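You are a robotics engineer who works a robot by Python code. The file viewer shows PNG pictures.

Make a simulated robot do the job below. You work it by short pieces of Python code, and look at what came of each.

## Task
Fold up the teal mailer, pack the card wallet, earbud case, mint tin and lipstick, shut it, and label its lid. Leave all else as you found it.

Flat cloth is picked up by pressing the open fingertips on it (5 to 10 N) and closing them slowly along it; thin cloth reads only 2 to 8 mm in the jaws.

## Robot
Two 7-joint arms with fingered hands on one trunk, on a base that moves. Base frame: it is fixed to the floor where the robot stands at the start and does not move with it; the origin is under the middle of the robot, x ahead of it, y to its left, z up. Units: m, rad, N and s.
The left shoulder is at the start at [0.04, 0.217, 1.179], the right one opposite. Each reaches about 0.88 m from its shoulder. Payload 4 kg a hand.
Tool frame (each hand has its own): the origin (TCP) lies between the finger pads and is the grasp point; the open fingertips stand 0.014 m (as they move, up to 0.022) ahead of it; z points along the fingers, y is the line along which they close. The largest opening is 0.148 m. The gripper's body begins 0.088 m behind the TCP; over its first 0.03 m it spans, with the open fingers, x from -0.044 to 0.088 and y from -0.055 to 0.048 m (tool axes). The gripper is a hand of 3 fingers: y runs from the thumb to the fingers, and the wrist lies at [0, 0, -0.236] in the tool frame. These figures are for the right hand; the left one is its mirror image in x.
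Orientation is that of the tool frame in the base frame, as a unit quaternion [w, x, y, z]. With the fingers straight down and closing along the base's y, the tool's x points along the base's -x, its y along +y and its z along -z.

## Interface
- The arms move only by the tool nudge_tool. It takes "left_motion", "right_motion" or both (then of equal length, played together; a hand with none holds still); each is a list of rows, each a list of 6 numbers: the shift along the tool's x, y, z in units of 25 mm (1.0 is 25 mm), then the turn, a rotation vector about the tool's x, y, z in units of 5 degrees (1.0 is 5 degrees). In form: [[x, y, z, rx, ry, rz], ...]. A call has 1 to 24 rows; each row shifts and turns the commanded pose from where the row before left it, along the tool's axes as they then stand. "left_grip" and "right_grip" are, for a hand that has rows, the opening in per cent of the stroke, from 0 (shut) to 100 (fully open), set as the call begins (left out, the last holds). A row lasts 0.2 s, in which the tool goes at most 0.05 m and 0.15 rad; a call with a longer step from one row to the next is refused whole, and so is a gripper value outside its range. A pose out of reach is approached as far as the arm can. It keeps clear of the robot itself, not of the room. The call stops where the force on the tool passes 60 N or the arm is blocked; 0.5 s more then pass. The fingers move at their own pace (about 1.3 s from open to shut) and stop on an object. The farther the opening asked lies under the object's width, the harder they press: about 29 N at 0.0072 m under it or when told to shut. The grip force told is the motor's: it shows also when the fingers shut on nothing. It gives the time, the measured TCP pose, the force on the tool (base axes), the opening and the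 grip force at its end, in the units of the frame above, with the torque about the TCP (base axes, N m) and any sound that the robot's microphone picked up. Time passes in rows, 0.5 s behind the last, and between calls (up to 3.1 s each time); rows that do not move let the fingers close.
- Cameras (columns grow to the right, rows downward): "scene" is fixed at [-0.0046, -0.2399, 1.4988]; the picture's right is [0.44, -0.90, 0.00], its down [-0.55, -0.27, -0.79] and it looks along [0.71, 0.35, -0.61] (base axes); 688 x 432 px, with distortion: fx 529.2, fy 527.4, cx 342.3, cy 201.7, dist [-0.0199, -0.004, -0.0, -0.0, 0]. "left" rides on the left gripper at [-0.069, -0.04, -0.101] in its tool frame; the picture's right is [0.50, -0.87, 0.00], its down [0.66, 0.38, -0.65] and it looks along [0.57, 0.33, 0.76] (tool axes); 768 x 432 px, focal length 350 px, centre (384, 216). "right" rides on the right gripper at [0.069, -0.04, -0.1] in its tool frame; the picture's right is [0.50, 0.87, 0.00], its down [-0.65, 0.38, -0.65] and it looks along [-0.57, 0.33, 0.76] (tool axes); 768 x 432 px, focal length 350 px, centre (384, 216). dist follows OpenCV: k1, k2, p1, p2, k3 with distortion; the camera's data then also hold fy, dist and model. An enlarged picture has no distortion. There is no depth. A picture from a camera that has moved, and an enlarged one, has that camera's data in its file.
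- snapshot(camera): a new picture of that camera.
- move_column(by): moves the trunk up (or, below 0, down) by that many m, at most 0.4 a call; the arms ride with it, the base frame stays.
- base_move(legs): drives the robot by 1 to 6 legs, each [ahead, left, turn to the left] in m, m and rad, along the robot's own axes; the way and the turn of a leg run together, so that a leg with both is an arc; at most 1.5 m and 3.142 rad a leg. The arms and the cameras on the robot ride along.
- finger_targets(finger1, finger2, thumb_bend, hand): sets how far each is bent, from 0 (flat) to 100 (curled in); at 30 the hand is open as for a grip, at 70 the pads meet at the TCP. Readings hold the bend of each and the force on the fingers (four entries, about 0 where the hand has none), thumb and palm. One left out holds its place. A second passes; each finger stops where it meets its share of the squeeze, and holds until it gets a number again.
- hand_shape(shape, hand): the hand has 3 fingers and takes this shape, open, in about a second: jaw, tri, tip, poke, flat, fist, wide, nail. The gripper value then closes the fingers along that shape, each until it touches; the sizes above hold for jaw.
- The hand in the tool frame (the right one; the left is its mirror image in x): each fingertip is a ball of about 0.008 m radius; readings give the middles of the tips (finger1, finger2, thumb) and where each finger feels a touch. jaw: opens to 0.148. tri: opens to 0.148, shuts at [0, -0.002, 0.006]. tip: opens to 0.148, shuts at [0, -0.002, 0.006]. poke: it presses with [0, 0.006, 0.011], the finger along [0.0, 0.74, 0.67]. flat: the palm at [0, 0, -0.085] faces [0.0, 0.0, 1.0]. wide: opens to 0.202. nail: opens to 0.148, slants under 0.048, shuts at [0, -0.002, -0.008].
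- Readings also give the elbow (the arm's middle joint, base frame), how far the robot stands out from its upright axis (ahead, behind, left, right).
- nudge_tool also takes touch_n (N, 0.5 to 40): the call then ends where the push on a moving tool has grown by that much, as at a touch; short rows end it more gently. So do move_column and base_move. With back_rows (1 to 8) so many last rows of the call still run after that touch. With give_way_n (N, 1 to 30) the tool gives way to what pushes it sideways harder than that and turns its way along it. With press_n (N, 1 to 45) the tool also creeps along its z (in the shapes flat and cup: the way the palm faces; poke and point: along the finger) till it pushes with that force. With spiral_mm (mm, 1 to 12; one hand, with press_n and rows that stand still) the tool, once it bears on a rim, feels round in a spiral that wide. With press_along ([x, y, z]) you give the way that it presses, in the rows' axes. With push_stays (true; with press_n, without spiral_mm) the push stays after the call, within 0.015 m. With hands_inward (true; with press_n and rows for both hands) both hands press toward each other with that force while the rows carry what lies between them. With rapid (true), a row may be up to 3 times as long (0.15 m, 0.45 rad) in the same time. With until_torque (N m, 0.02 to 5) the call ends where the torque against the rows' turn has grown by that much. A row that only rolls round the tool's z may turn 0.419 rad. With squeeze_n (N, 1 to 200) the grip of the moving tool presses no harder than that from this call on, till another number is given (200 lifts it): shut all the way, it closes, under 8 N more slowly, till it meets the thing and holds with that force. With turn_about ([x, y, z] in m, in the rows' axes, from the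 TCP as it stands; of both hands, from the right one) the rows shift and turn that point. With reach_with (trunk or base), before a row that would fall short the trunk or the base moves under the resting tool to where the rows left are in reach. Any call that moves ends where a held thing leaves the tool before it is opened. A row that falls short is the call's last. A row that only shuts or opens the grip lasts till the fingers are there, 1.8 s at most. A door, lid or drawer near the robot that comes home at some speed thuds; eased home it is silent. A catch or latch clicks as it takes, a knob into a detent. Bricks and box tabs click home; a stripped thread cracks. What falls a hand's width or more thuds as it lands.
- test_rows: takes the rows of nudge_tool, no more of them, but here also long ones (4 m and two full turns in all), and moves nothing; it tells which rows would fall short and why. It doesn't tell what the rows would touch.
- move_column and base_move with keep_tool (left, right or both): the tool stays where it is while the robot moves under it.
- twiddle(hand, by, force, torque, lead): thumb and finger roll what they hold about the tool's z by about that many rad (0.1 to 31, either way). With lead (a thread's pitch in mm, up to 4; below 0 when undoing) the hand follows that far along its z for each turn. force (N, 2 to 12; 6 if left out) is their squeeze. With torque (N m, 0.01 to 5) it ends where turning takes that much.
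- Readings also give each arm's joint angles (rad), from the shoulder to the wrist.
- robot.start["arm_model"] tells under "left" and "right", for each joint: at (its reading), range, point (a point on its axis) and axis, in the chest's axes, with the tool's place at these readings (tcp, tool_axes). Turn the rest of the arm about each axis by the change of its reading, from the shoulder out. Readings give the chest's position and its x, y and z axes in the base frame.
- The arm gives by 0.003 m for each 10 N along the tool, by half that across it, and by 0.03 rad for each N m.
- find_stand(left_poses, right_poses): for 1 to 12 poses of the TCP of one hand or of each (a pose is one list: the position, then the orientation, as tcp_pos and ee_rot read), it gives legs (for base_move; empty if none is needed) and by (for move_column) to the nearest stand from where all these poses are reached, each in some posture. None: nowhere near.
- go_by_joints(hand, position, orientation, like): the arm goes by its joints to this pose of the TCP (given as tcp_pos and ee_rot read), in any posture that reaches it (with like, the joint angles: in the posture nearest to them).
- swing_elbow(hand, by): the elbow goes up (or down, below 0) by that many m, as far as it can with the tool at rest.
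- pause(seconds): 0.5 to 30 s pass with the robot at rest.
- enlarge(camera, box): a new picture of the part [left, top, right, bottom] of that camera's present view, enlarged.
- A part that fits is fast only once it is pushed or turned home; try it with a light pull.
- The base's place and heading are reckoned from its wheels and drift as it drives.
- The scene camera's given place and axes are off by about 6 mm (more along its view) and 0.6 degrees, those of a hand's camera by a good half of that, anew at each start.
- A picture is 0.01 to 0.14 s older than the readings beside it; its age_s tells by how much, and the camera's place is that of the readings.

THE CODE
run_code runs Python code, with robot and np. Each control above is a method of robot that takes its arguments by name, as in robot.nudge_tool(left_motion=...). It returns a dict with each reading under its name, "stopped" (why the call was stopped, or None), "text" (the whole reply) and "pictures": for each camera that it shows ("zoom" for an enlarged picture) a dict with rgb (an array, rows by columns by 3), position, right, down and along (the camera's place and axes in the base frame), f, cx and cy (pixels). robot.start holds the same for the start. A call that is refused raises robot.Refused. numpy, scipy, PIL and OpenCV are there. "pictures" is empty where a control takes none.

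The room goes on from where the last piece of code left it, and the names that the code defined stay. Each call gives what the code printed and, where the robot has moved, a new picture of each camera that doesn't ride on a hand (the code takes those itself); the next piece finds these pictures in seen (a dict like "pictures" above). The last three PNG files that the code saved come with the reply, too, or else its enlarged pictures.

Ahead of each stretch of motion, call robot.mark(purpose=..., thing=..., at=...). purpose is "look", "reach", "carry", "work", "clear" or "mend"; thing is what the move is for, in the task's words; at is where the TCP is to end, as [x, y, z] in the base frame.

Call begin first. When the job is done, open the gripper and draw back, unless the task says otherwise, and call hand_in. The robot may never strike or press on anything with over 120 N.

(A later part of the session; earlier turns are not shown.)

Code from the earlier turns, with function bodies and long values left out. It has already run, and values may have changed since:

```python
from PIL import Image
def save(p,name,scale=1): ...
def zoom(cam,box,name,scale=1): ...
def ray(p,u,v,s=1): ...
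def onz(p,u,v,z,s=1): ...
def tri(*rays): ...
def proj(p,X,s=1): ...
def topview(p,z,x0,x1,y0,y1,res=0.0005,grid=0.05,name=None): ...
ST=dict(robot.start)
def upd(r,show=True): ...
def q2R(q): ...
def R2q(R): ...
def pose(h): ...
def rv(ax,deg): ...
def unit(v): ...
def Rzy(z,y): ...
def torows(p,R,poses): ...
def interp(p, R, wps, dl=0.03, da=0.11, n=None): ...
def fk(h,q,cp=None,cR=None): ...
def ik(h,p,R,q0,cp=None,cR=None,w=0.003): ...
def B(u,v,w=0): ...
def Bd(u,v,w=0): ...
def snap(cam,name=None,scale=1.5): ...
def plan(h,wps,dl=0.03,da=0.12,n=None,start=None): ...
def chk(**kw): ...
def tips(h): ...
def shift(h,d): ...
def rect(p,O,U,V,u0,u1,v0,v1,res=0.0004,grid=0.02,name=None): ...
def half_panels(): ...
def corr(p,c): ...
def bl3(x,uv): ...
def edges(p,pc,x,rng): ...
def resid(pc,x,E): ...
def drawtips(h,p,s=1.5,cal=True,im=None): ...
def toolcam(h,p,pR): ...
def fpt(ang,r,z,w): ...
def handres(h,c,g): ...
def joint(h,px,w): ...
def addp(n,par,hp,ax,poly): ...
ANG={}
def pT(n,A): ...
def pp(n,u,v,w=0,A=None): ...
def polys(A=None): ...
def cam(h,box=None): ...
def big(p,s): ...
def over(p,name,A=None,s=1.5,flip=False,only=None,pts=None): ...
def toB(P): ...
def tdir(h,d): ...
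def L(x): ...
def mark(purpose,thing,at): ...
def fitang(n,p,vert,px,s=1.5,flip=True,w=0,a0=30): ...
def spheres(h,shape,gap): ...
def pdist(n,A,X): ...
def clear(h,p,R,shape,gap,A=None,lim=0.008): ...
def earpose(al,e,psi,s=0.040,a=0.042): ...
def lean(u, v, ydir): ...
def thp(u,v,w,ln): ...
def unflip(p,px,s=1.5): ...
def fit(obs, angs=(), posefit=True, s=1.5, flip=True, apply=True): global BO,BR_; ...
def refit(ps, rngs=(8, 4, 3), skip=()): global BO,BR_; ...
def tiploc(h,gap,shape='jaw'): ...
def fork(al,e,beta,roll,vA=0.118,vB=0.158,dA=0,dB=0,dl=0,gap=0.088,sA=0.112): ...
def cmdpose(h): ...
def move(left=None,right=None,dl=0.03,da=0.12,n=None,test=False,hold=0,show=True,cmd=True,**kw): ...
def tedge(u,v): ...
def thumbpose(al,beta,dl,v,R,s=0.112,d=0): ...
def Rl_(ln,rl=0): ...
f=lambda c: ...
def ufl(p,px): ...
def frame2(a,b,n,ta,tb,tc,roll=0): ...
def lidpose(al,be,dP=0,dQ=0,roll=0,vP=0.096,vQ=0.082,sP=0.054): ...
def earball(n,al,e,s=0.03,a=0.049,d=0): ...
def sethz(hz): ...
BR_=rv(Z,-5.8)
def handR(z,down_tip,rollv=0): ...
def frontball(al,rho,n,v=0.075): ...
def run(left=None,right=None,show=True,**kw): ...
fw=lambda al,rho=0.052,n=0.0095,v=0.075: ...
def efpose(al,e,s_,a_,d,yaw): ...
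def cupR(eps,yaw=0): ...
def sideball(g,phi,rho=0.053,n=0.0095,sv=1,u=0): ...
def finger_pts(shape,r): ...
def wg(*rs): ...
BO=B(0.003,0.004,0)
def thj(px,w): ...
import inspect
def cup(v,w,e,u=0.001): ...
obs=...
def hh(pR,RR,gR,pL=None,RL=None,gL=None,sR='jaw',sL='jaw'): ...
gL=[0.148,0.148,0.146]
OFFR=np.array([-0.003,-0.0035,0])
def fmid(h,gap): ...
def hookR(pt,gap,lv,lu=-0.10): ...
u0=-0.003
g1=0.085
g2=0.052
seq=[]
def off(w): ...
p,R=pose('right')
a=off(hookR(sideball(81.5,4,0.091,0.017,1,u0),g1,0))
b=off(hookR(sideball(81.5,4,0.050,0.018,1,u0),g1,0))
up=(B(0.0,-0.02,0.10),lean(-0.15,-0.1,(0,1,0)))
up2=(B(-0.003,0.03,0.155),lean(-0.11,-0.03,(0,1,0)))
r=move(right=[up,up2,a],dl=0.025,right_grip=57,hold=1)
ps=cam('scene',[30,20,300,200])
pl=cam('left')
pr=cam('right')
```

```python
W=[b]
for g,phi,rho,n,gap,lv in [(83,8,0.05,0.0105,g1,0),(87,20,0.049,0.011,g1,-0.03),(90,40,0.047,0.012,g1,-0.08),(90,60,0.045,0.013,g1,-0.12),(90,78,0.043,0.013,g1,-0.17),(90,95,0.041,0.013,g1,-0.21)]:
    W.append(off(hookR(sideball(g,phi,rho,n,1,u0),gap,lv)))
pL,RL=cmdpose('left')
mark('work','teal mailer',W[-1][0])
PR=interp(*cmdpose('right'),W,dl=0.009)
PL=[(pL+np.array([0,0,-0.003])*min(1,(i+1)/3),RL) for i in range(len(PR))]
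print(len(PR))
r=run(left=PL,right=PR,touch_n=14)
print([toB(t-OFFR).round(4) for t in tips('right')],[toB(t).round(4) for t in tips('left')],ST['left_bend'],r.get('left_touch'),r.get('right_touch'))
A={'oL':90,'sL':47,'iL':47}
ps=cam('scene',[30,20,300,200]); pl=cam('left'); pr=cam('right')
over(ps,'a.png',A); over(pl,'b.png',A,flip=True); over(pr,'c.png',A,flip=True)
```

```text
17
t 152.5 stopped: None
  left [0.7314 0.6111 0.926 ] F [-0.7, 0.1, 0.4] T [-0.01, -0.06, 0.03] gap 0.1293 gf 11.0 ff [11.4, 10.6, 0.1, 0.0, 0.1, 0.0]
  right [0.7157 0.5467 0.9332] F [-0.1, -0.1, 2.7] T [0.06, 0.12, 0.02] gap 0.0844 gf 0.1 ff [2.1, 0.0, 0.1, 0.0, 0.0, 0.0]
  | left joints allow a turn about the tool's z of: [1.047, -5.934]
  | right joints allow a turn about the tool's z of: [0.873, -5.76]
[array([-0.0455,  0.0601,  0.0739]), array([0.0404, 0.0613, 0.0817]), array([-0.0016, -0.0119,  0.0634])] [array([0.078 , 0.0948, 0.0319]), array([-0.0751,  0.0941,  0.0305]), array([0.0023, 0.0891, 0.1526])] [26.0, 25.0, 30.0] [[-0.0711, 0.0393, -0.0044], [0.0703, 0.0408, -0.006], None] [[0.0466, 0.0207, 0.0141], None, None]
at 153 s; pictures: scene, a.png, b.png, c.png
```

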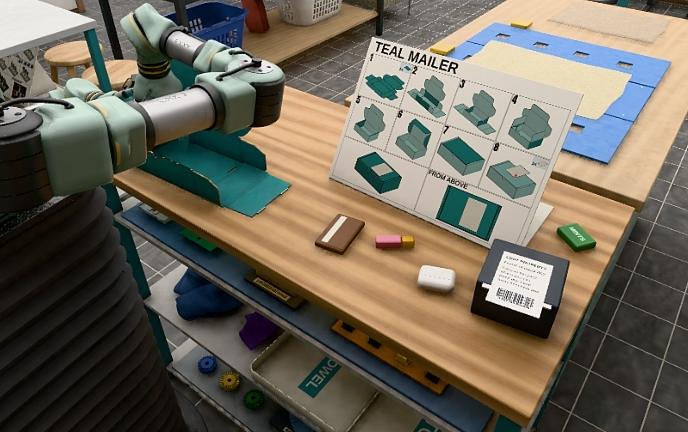

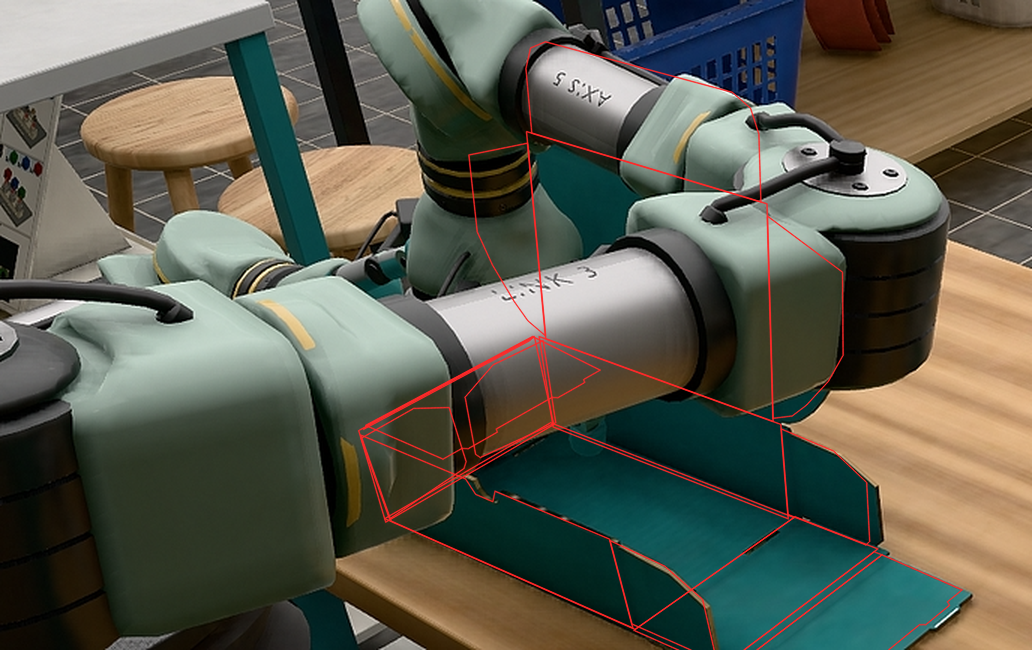

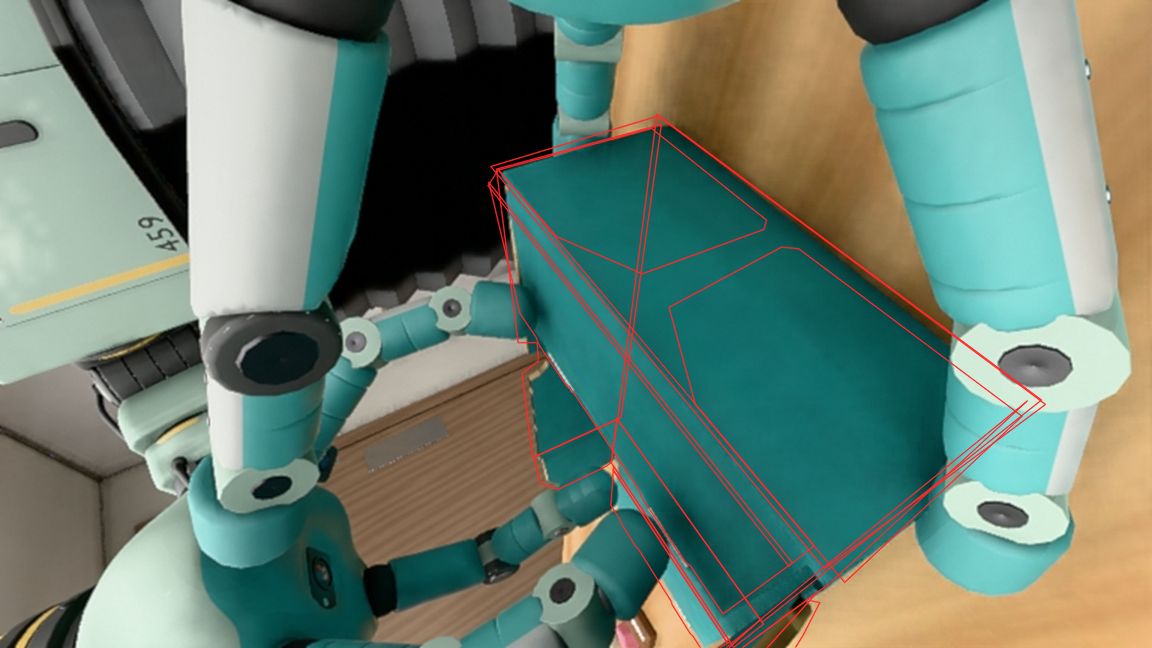

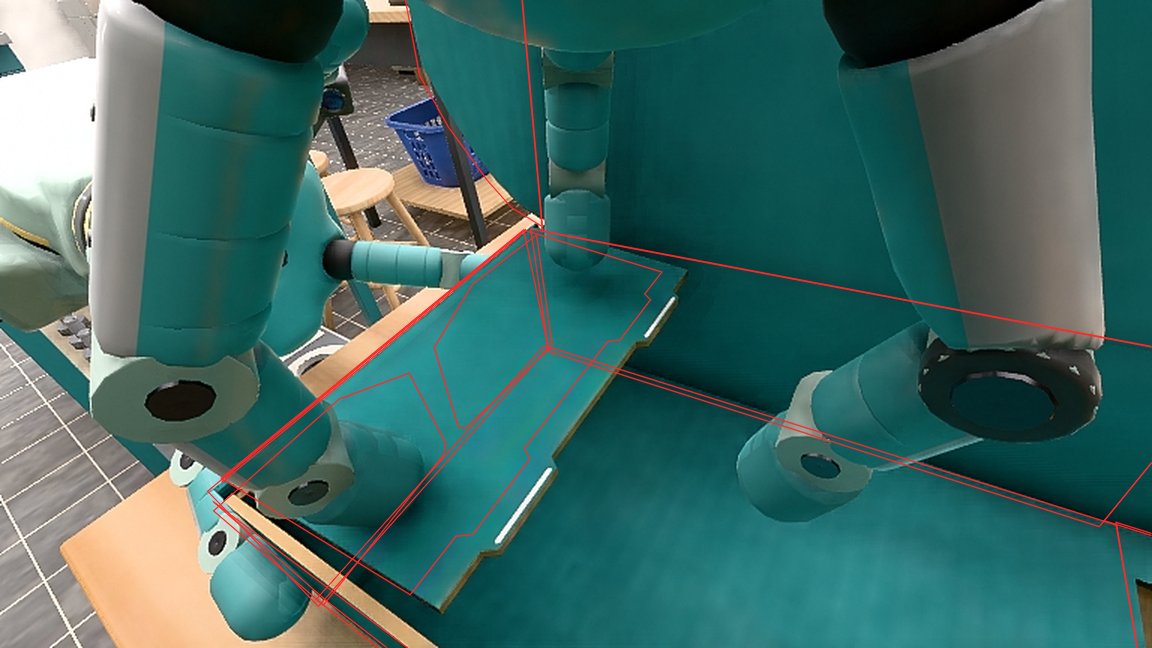

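```python
W=[]
for g,phi,rho,n,gap,lv in [(90,108,0.040,0.013,0.07,-0.25),(90,122,0.038,0.0125,g2,-0.3),(90,137,0.036,0.012,g2,-0.35),(90,152,0.034,0.011,g2,-0.39),(90,167,0.032,0.010,g2,-0.42),(90,180,0.030,0.0095,g2,-0.43),(90,180,0.030,0.004,g2,-0.43)]:
    W.append(off(hookR(sideball(g,phi,rho,n,1,u0+0.002),gap,lv,lu=-0.07)))
for w in W[-2:]: print(hh(w[0]-OFFR,w[1],g2,gL=gL),clear('right',w[0]-OFFR,w[1],'jaw',g2,{'oL':90,'sL':90,'iL':90},0.012))
mark('work','teal mailer',W[-1][0])
r=run(right=interp(*cmdpose('right'),W,dl=0.005),touch_n=14,right_grip=35)
print([toB(t-OFFR).round(4) for t in tips('right')],[toB(t).round(4) for t in tips('left')],ST['left_bend'],r.get('left_touch'),r.get('right_touch'))
A={'oL':90,'sL':90,'iL':90}
ps=cam('scene',[30,20,300,200]); pl=cam('left'); pr=cam('right')
over(ps,'a.png',A); over(pl,'b.png',A,flip=True); over(pr,'c.png',A,flip=True)
```

```text
L.th.tip0/R.body 11 ['floor/th.tip0 6', 'efL/f1.tip0 4', 'ebL/f2.tip0 4', 'oL/f2.tip0 6', 'sL/f2.mid0 6', 'iL/f2.tip0 -0', 'table/th.tip0 9']
L.th.tip0/R.body 7 ['floor/th.tip0 6', 'efL/f1.tip0 -2', 'ebL/f2.tip0 -2', 'oL/f2.tip0 0', 'sL/f2.mid0 1', 'iL/f2.tip0 -6', 'table/th.tip0 9']
t 156.0 stopped: stopped in row 14 (right hand): the force on the tool changed by as much as was asked; the commanded pose now lies on the row's line, as far along as the tool got
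  left [0.7304 0.6144 0.9248] F [-0.3, 4.8, -0.2] T [0.22, 0.0, -0.08] gap 0.1301 gf 10.0 ff [10.4, 10.9, 0.0, 0.0, 0.1, 0.0]
  right [0.7249 0.5771 0.892 ] F [-1.1, -4.9, 0.8] T [0.0, 0.0, 0.08] gap 0.051 gf 0.0 ff [4.0, 1.2, 0.0, 0.0, 0.0, 0.0]
  | right joints allow a turn about the tool's z of: [0.873, -5.76]
  | stopped in row 14 (right hand): the force on the tool changed by as much as was asked; the commanded pose now lies on the row's line, as far along as the tool got
[array([-0.0287,  0.0849,  0.0356]), array([0.0304, 0.084 , 0.04  ]), array([0.0029, 0.038 , 0.0183])] [array([0.0769, 0.0981, 0.0285]), array([-0.0779,  0.0985,  0.0291]), array([0.001 , 0.0914, 0.1513])] [26.0, 24.0, 30.0] [[-0.0697, 0.0407, -0.0052], [0.0708, 0.0416, -0.0092], None] [[0.0273, 0.0214, 0.0156], [-0.0265, 0.0208, 0.0156], None]
at 156 s; pictures: scene, a.png, b.png, c.png
```

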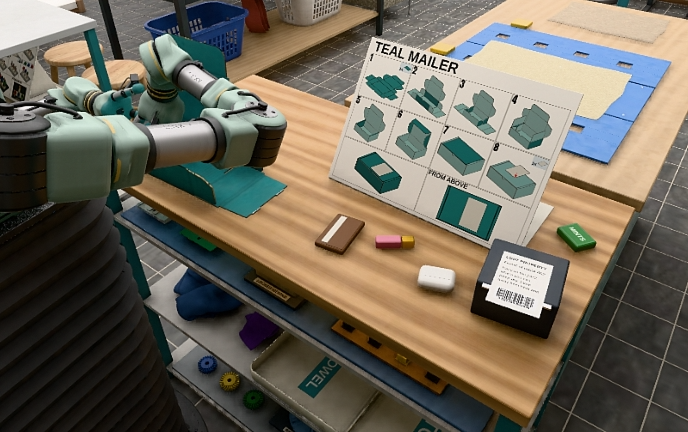

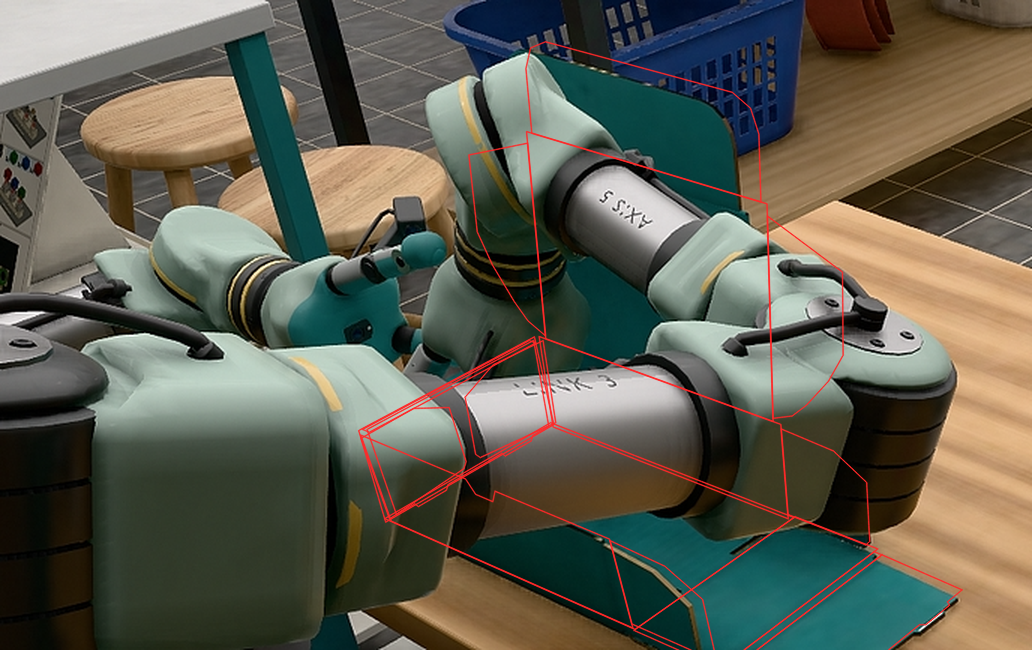

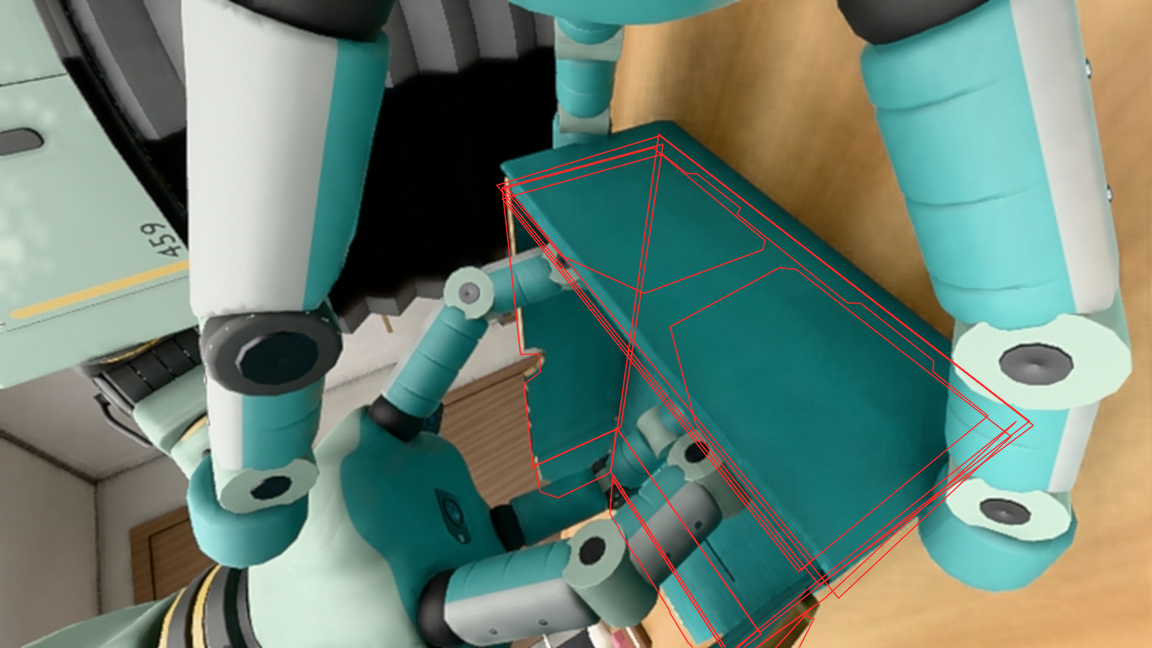

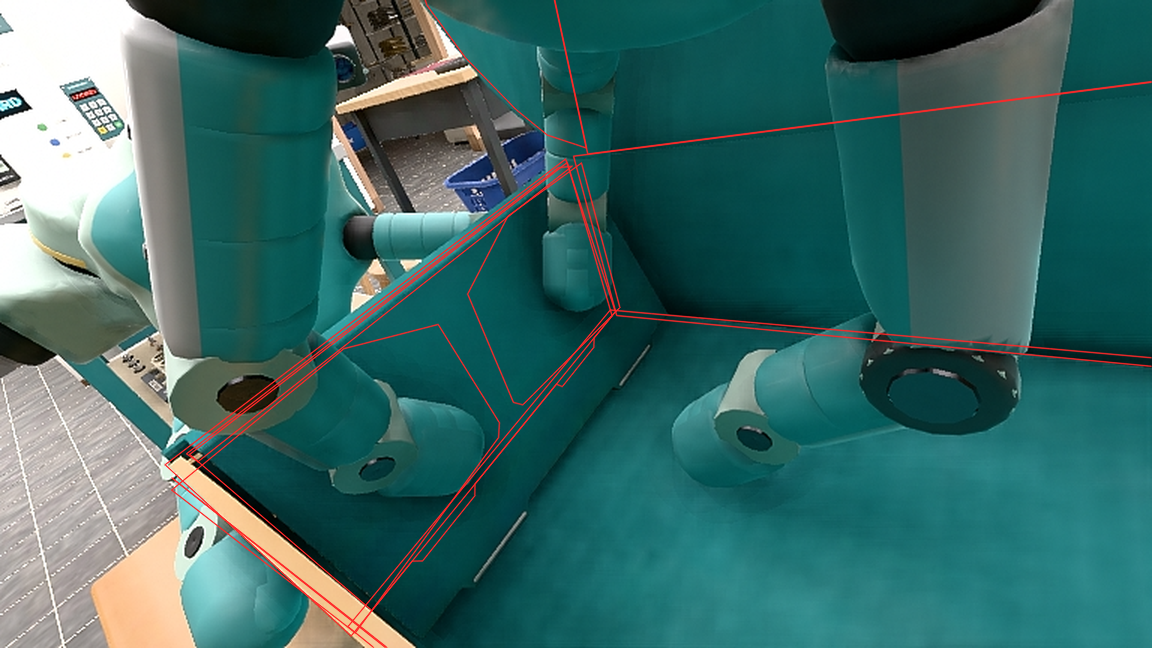

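```python
p,R=cmdpose('right')
tgt=p+Bd(0,0.018,0.001)
mark('work','teal mailer',tgt)
r=move(right=[(tgt,R)],dl=0.003,touch_n=22,hold=1)
print([toB(t-OFFR).round(4) for t in tips('right')],[toB(t).round(4) for t in tips('left')],ST['left_bend'],r.get('left_touch'),r.get('right_touch'))
pl=cam('left'); pr=cam('right')
over(pl,'b.png',A,flip=True); over(pr,'c.png',A,flip=True)
```

```text
t 158.3 stopped: None
  left [0.733  0.6187 0.9252] F [3.0, 17.0, -0.3] T [0.66, -0.07, -0.14] gap 0.1307 gf 12.3 ff [11.7, 12.6, 0.0, 0.1, 0.0, 0.1]
  right [0.7263 0.5907 0.8923] F [-3.7, -16.6, 3.7] T [-0.07, 0.03, 0.1] gap 0.0515 gf 0.1 ff [10.3, 7.1, 0.0, 0.0, 0.1, 0.1]
  | right joints allow a turn about the tool's z of: [0.873, -5.76]
[array([-0.0276,  0.0966,  0.0365]), array([0.0318, 0.0944, 0.0399]), array([0.0025, 0.0515, 0.0188])] [array([0.0805, 0.104 , 0.0291]), array([-0.0757,  0.1032,  0.0293]), array([0.003 , 0.0949, 0.1516])] [25.0, 24.0, 30.0] [[-0.0713, 0.04, -0.0087], [0.0696, 0.0411, -0.0132], None] [[0.027, 0.0174, 0.0153], [-0.0271, 0.0174, 0.0153], None]
at 158 s; pictures: scene, b.png, c.png
```

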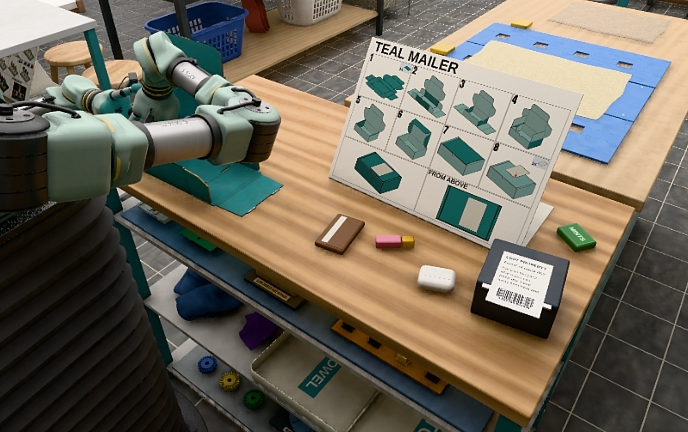

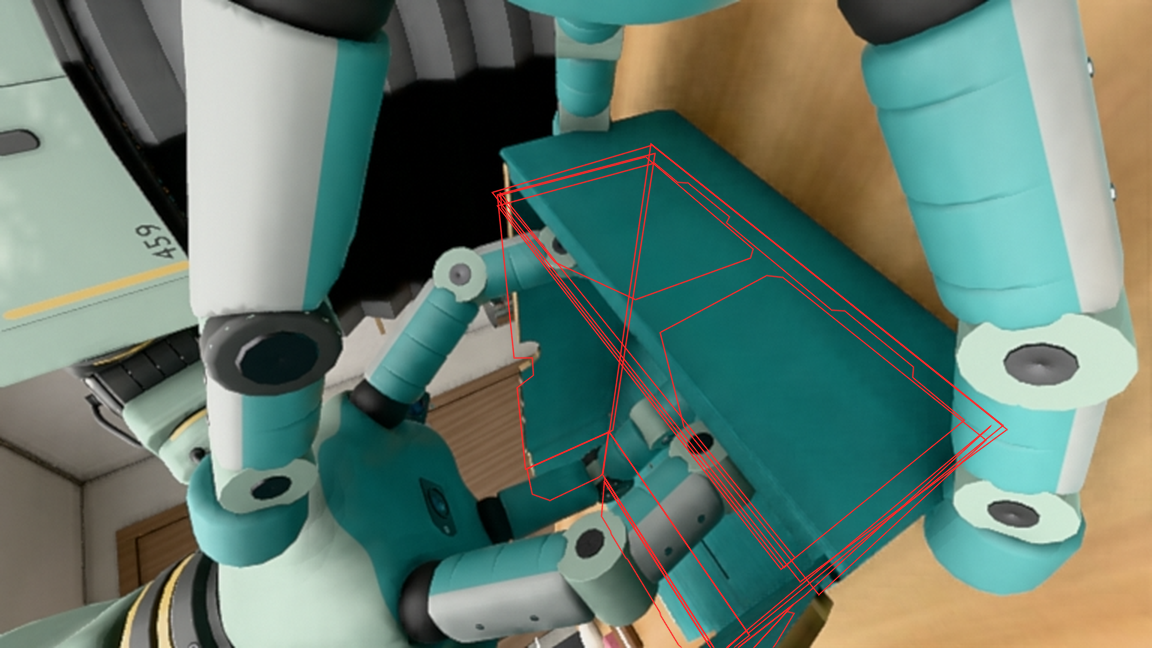

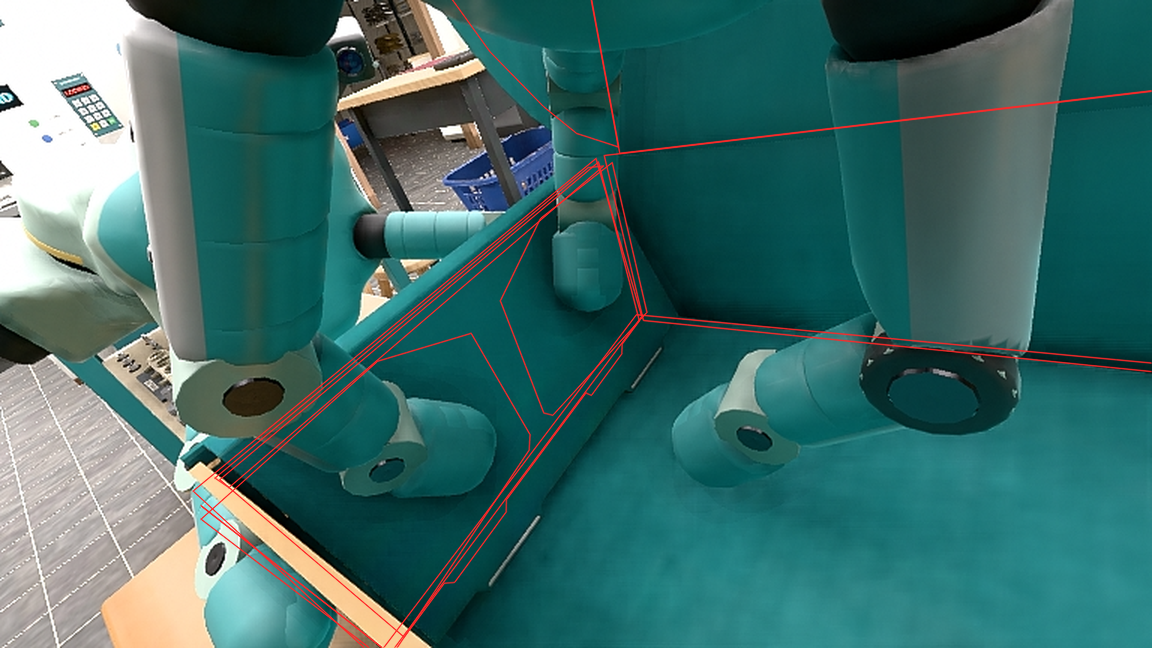

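```python
zr=cam('right',[250,0,560,230]); zl=cam('left',[180,30,480,380])
print(zr['rgb'].shape,zl['rgb'].shape)
Image.fromarray(np.ascontiguousarray(big(zr,1.5)[::-1,::-1])).save('a.png')
Image.fromarray(np.ascontiguousarray(big(zl,1.5)[::-1,::-1])).save('b.png')
for px in [(490,585),(540,517),(633,389),(662,348),(680,319)]:
    print(px,toB(onz(pr,unflip(pr,px,1.5)/1.5,BO[2]+0.001)-OFFR).round(4))
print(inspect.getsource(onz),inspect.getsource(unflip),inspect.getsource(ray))
```

```text
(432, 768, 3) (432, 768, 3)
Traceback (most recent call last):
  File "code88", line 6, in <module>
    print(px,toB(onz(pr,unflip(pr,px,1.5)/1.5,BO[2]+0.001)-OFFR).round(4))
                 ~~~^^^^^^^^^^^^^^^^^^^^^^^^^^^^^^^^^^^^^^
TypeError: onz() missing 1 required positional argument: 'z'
at 158 s; pictures: a.png, b.png
```

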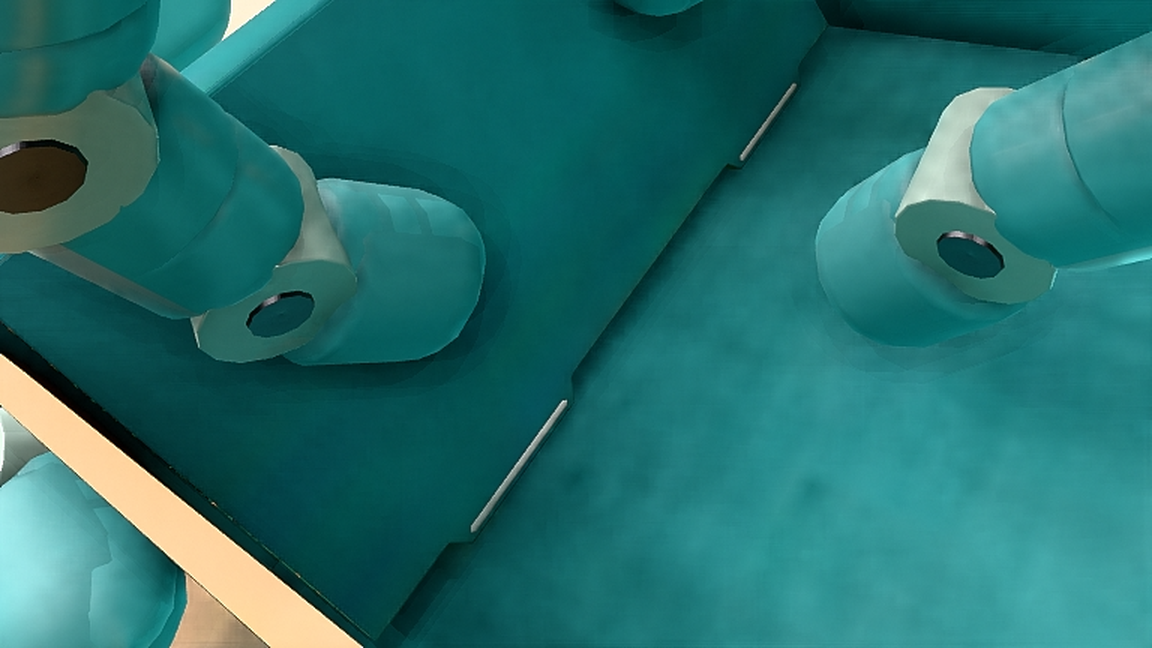

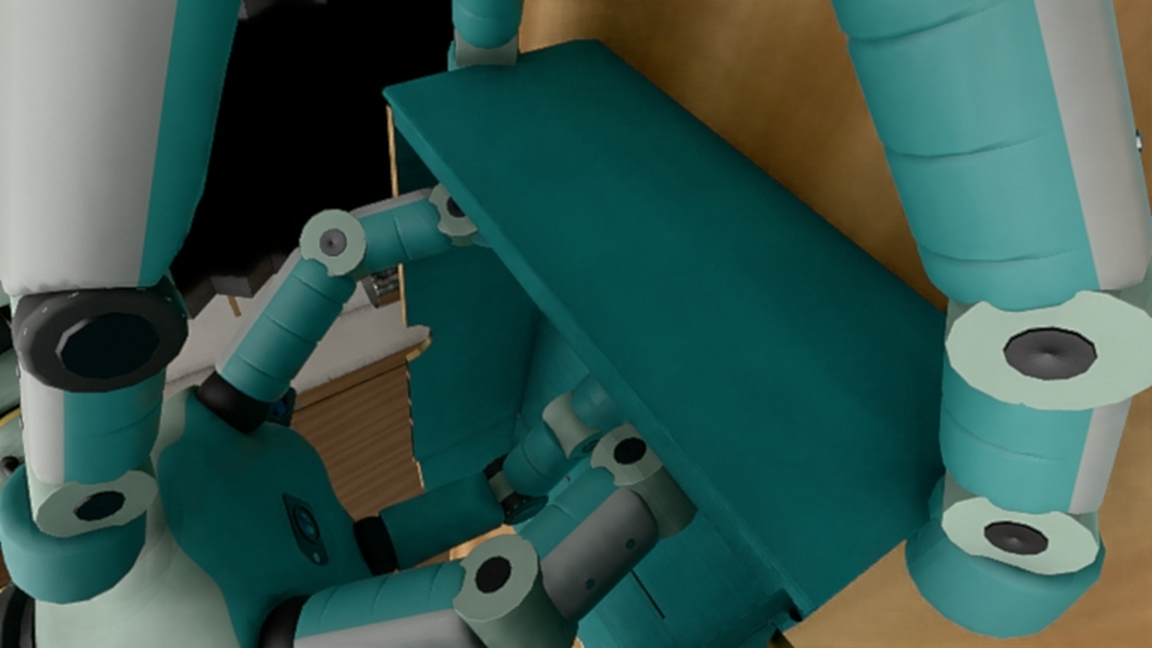

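```python
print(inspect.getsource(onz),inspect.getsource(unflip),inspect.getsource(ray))
ANG.update({'oL':85,'sL':90,'iL':80,'front':89,'back':89})
obs=[(zl,'oL',(-68.5,169,-3),(384,93)),(zl,'oL',(68.5,169,-3),(803,619)),(zl,'oL',(-68.5,104.5,-3),(596,40)),
(zr,'iL',(-46,239.5,-3),(470,540)),(zr,'iL',(-48,236.5,-3),(449,544)),(zr,'iL',(-22,236.5,-3),(571,377)),(zr,'iL',(22,236.5,-3),(728,165)),(zr,'iL',(62,236.5,-3),(828,26)),
(zl,'front',(-130,-101,-1.5),(421,482)),(zl,'front',(-130,12,-1.5),(407,330))]
fit(obs,('oL','iL','front'),apply=False)
fit(obs,('oL','sL','iL','front'),apply=False)
```

```text
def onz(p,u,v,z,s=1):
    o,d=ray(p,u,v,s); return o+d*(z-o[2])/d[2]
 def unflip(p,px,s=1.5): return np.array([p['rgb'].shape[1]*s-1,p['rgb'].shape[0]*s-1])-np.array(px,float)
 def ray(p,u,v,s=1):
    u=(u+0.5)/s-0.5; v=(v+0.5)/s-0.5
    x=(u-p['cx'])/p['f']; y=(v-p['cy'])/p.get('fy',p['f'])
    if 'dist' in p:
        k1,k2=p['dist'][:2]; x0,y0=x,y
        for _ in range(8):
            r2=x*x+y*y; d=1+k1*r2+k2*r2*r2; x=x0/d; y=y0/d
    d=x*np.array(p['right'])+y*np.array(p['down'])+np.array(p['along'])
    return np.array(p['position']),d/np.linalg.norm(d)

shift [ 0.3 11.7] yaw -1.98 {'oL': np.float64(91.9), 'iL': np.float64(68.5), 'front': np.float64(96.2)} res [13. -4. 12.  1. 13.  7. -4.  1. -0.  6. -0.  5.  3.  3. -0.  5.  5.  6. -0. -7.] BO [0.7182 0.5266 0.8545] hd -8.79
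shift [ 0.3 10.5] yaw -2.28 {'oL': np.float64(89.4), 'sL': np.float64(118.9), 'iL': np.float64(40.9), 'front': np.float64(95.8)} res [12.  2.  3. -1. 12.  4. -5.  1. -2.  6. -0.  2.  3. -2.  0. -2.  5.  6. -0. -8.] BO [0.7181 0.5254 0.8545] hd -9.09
at 158 s; pictures: none, as the robot has not moved
```

```python
p,R=cmdpose('right')
W=[(p+Bd(0,0.001,0.005),R),(p+Bd(0,0.006,0.009),R),(p+Bd(0,0.012,0.011),R)]
mark('work','teal mailer',W[-1][0])
r=run(right=interp(p,R,W,dl=0.0025),touch_n=25)
print([toB(t-OFFR).round(4) for t in tips('right')],[toB(t).round(4) for t in tips('left')],ST['left_bend'],r.get('left_touch'),r.get('right_touch'))
zr=cam('right',[250,0,560,230]); zl=cam('left',[180,30,480,380])
Image.fromarray(np.ascontiguousarray(big(zr,1.5)[::-1,::-1])).save('a.png')
Image.fromarray(np.ascontiguousarray(big(zl,1.5)[::-1,::-1])).save('b.png')
```

```text
t 160.5 stopped: None
  left [0.733  0.6205 0.923 ] F [3.6, 15.2, 0.6] T [0.31, -0.01, -0.23] gap 0.1321 gf 14.4 ff [13.7, 14.8, 0.0, 0.1, 0.1, 0.0]
  right [0.7282 0.6023 0.9058] F [-2.2, -15.2, 8.9] T [0.17, 0.03, 0.17] gap 0.0525 gf 0.0 ff [12.8, 3.7, 0.1, 0.0, 0.0, 0.1]
  | right joints allow a turn about the tool's z of: [0.873, -5.76]
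[array([-0.0246,  0.1104,  0.0521]), array([0.0308, 0.1121, 0.0549]), array([0.0032, 0.0634, 0.0321])] [array([0.0805, 0.106 , 0.0256]), array([-0.0764,  0.1061,  0.0242]), array([0.0027, 0.097 , 0.1494])] [24.0, 23.0, 30.0] [[-0.0699, 0.0398, -0.0137], [0.0708, 0.0413, -0.0165], [0.0042, -0.0889, 0.0125]] [[0.023, 0.021, 0.0142], [-0.0262, 0.024, 0.0148], None]
at 161 s; pictures: scene, a.png, b.png
```

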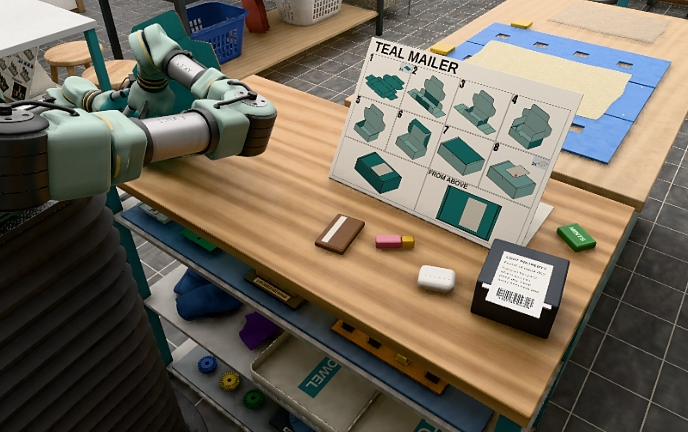

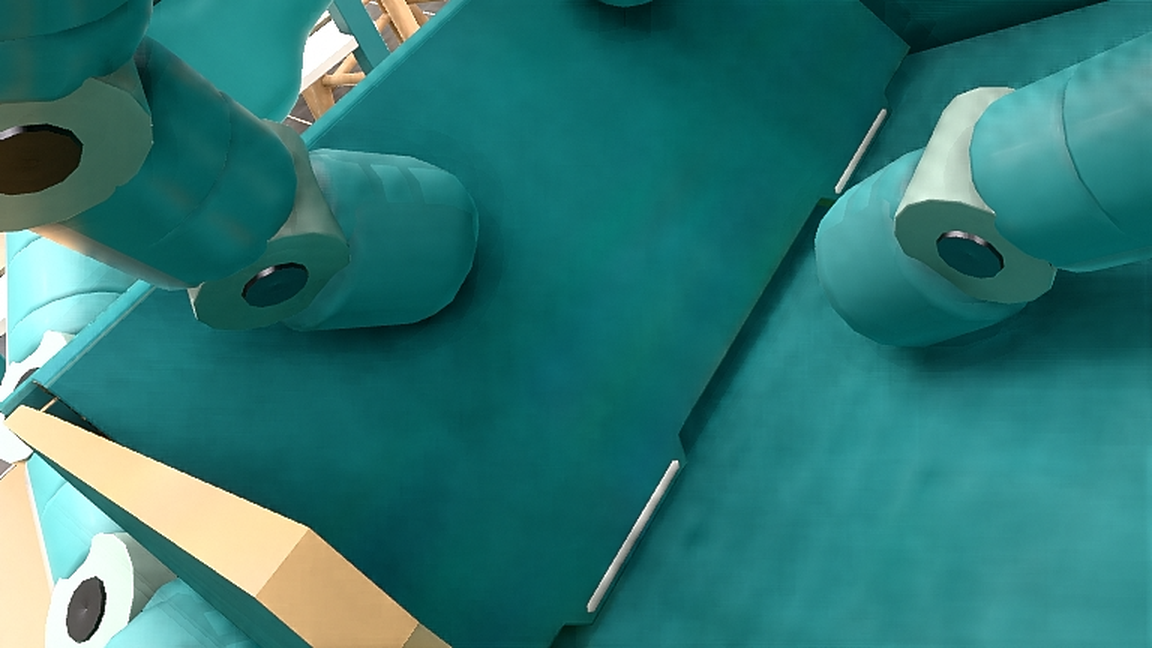

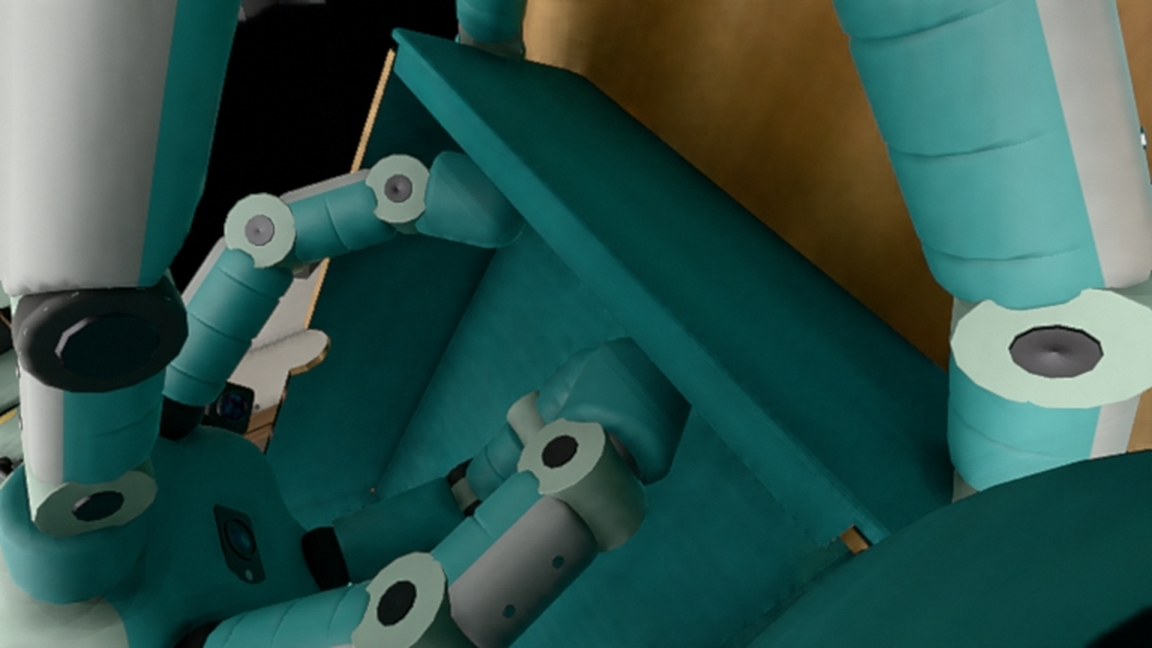

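```python
ps=cam('scene',[30,20,300,200]); pl=cam('left'); pr=cam('right')
save(ps,'a.png',1.5)
Image.fromarray(np.ascontiguousarray(big(pl,1.5)[::-1,::-1])).save('b.png')
Image.fromarray(np.ascontiguousarray(big(pr,1.5)[::-1,::-1])).save('c.png')
print(toB(pose('right')[0]),toB(cmdpose('right')[0]),toB(pose('left')[0]),toB(cmdpose('left')[0]))
```

```text
[-0.0001  0.088   0.0513] [-0.0018  0.0942  0.0491] [0.0025 0.1067 0.0685] [0.0011 0.0992 0.0706]
at 161 s; pictures: scene, a.png, b.png, c.png
```

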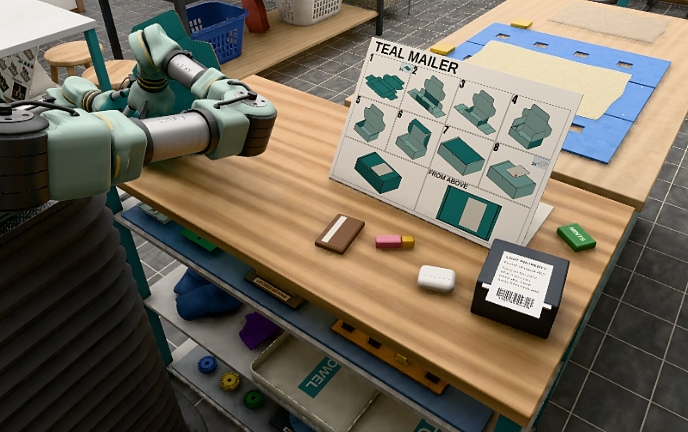

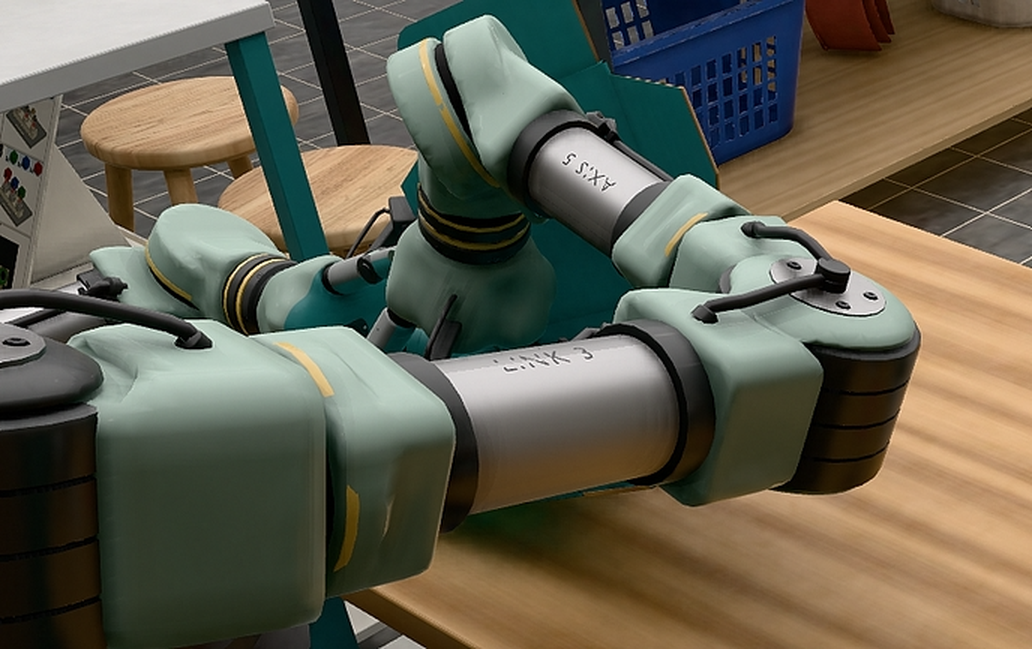

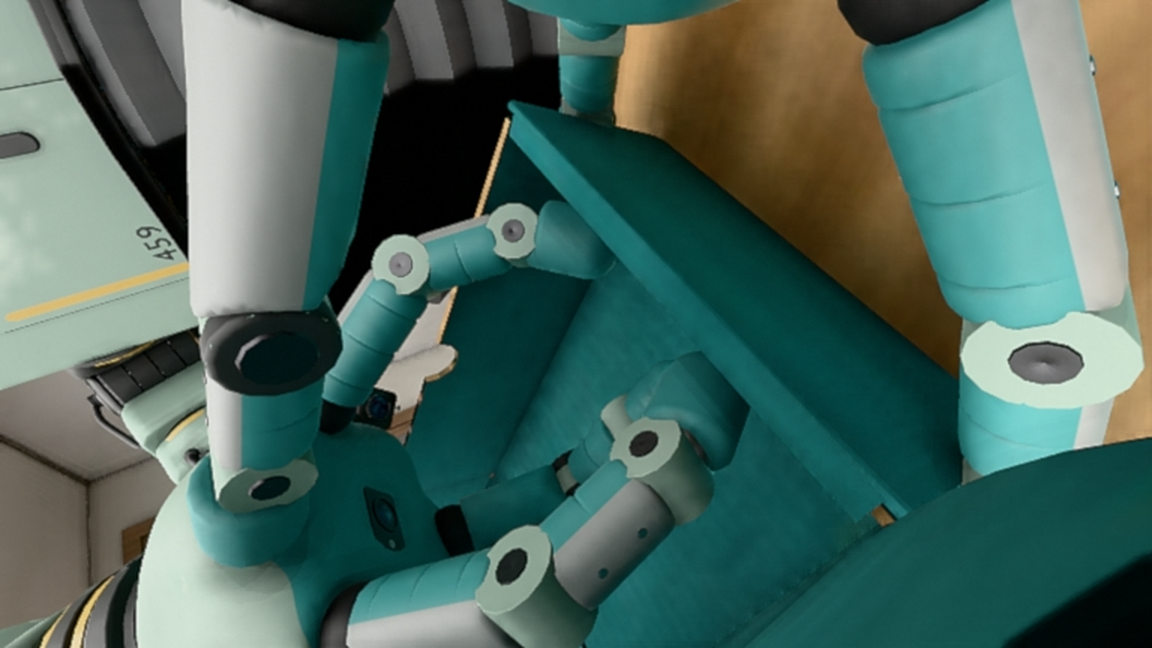

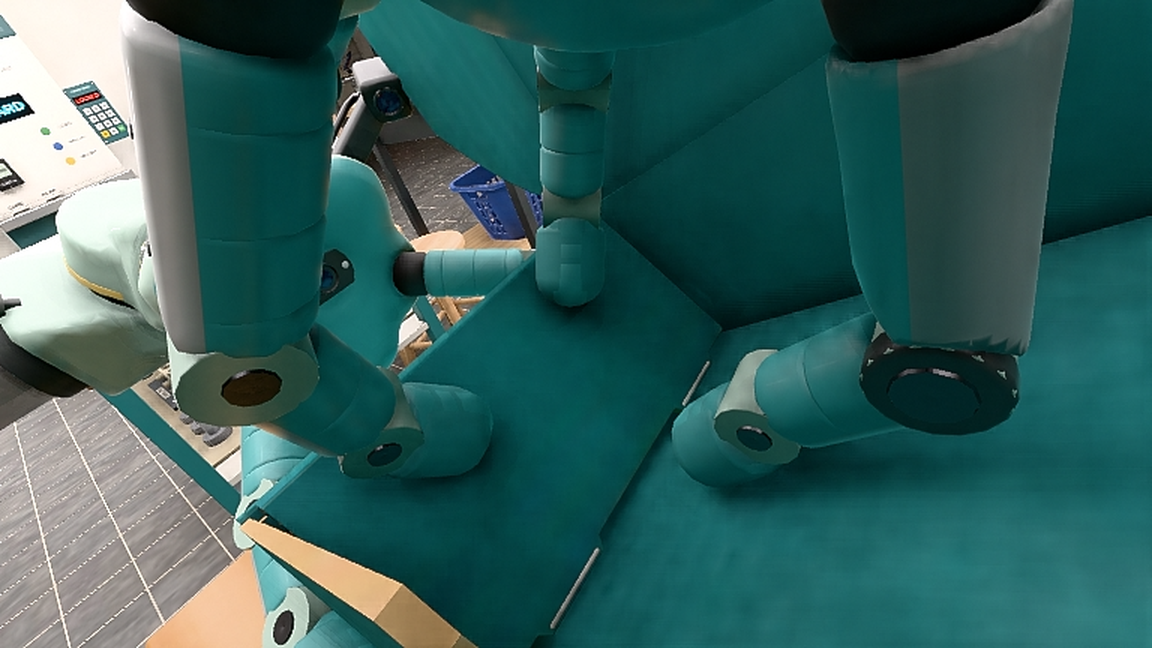

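```python
g3=0.012
W=[off(hookR(B(0.0,0.097,0.040),g2,-0.44,lu=-0.07)),off(hookR(B(0.0,0.083,0.032),0.035,-0.5,lu=-0.06)),off(hookR(B(0.0,0.074,0.0205),g3,-0.57,lu=-0.05))]
w=W[-1]; print(hh(w[0]-OFFR,w[1],g3,gL=gL),clear('right',w[0]-OFFR,w[1],'jaw',g3,{'oL':90,'sL':110,'iL':45},0.015))
w2=(w[0]+Bd(0,0.022,0),w[1]); print(hh(w2[0]-OFFR,w2[1],g3,gL=gL),clear('right',w2[0]-OFFR,w2[1],'jaw',g3,{'oL':90,'sL':90,'iL':90},0.015))
print([toB(x[0]).round(4) for x in W],toB(cmdpose('right')[0]))
mark('mend','teal mailer',W[-1][0])
r=run(right=interp(*cmdpose('right'),W,dl=0.005),right_grip=8)
print([toB(t-OFFR).round(4) for t in tips('right')],[toB(t).round(4) for t in tips('left')],ST['left_bend'],r.get('left_touch'),r.get('right_touch'))
ps=cam('scene',[30,20,300,200]); pl=cam('left'); pr=cam('right')
A={'oL':89,'sL':110,'iL':45}
over(ps,'a.png',A); over(pl,'b.png',A,flip=True); over(pr,'c.png',A,flip=True)
```

```text
L.f2.tip0/R.f1.mid 38 ['floor/th.tip0 2', 'front/cam 10', 'iL/f1.tip0 -3', 'table/th.tip0 5']
L.th.tip0/R.body 20 ['floor/th.tip0 2', 'front/cam 11', 'efL/f1.tip0 -1', 'ebL/f2.tip0 -1', 'oL/f1.tip0 1', 'sL/f2.mid 3', 'iL/f1.tip0 -5', 'table/th.tip0 5']
[array([-0.0025,  0.0752,  0.0387]), array([-0.0025,  0.0651,  0.0317]), array([-0.0027,  0.0611,  0.0222])] [-0.0018  0.0942  0.0491]
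t 163.0 stopped: None
  left [0.7302 0.6141 0.9247] F [-0.3, 1.7, -0.7] T [0.05, -0.04, 0.03] gap 0.1306 gf 12.3 ff [12.5, 12.7, 0.0, 0.0, 0.1, 0.0]
  right [0.7226 0.5759 0.8772] F [-0.6, -1.8, 1.1] T [0.02, -0.01, -0.02] gap 0.0115 gf 0.0 ff [0.9, 0.4, 0.0, 0.1, 0.0, 0.0]
  | right joints allow a turn about the tool's z of: [0.873, -5.76]
[array([-0.0128,  0.074 ,  0.0206]), array([0.0136, 0.0736, 0.0213]), array([0.0005, 0.0557, 0.0102])] [array([0.078 , 0.098 , 0.0287]), array([-0.0787,  0.0977,  0.0293]), array([0.0007, 0.0917, 0.1513])] [25.0, 24.0, 30.0] [[-0.0696, 0.0393, -0.0105], [0.0697, 0.0416, -0.0134], None] [[0.0089, 0.0102, 0.0147], [-0.009, 0.0104, 0.0164], None]
at 163 s; pictures: scene, a.png, b.png, c.png
```

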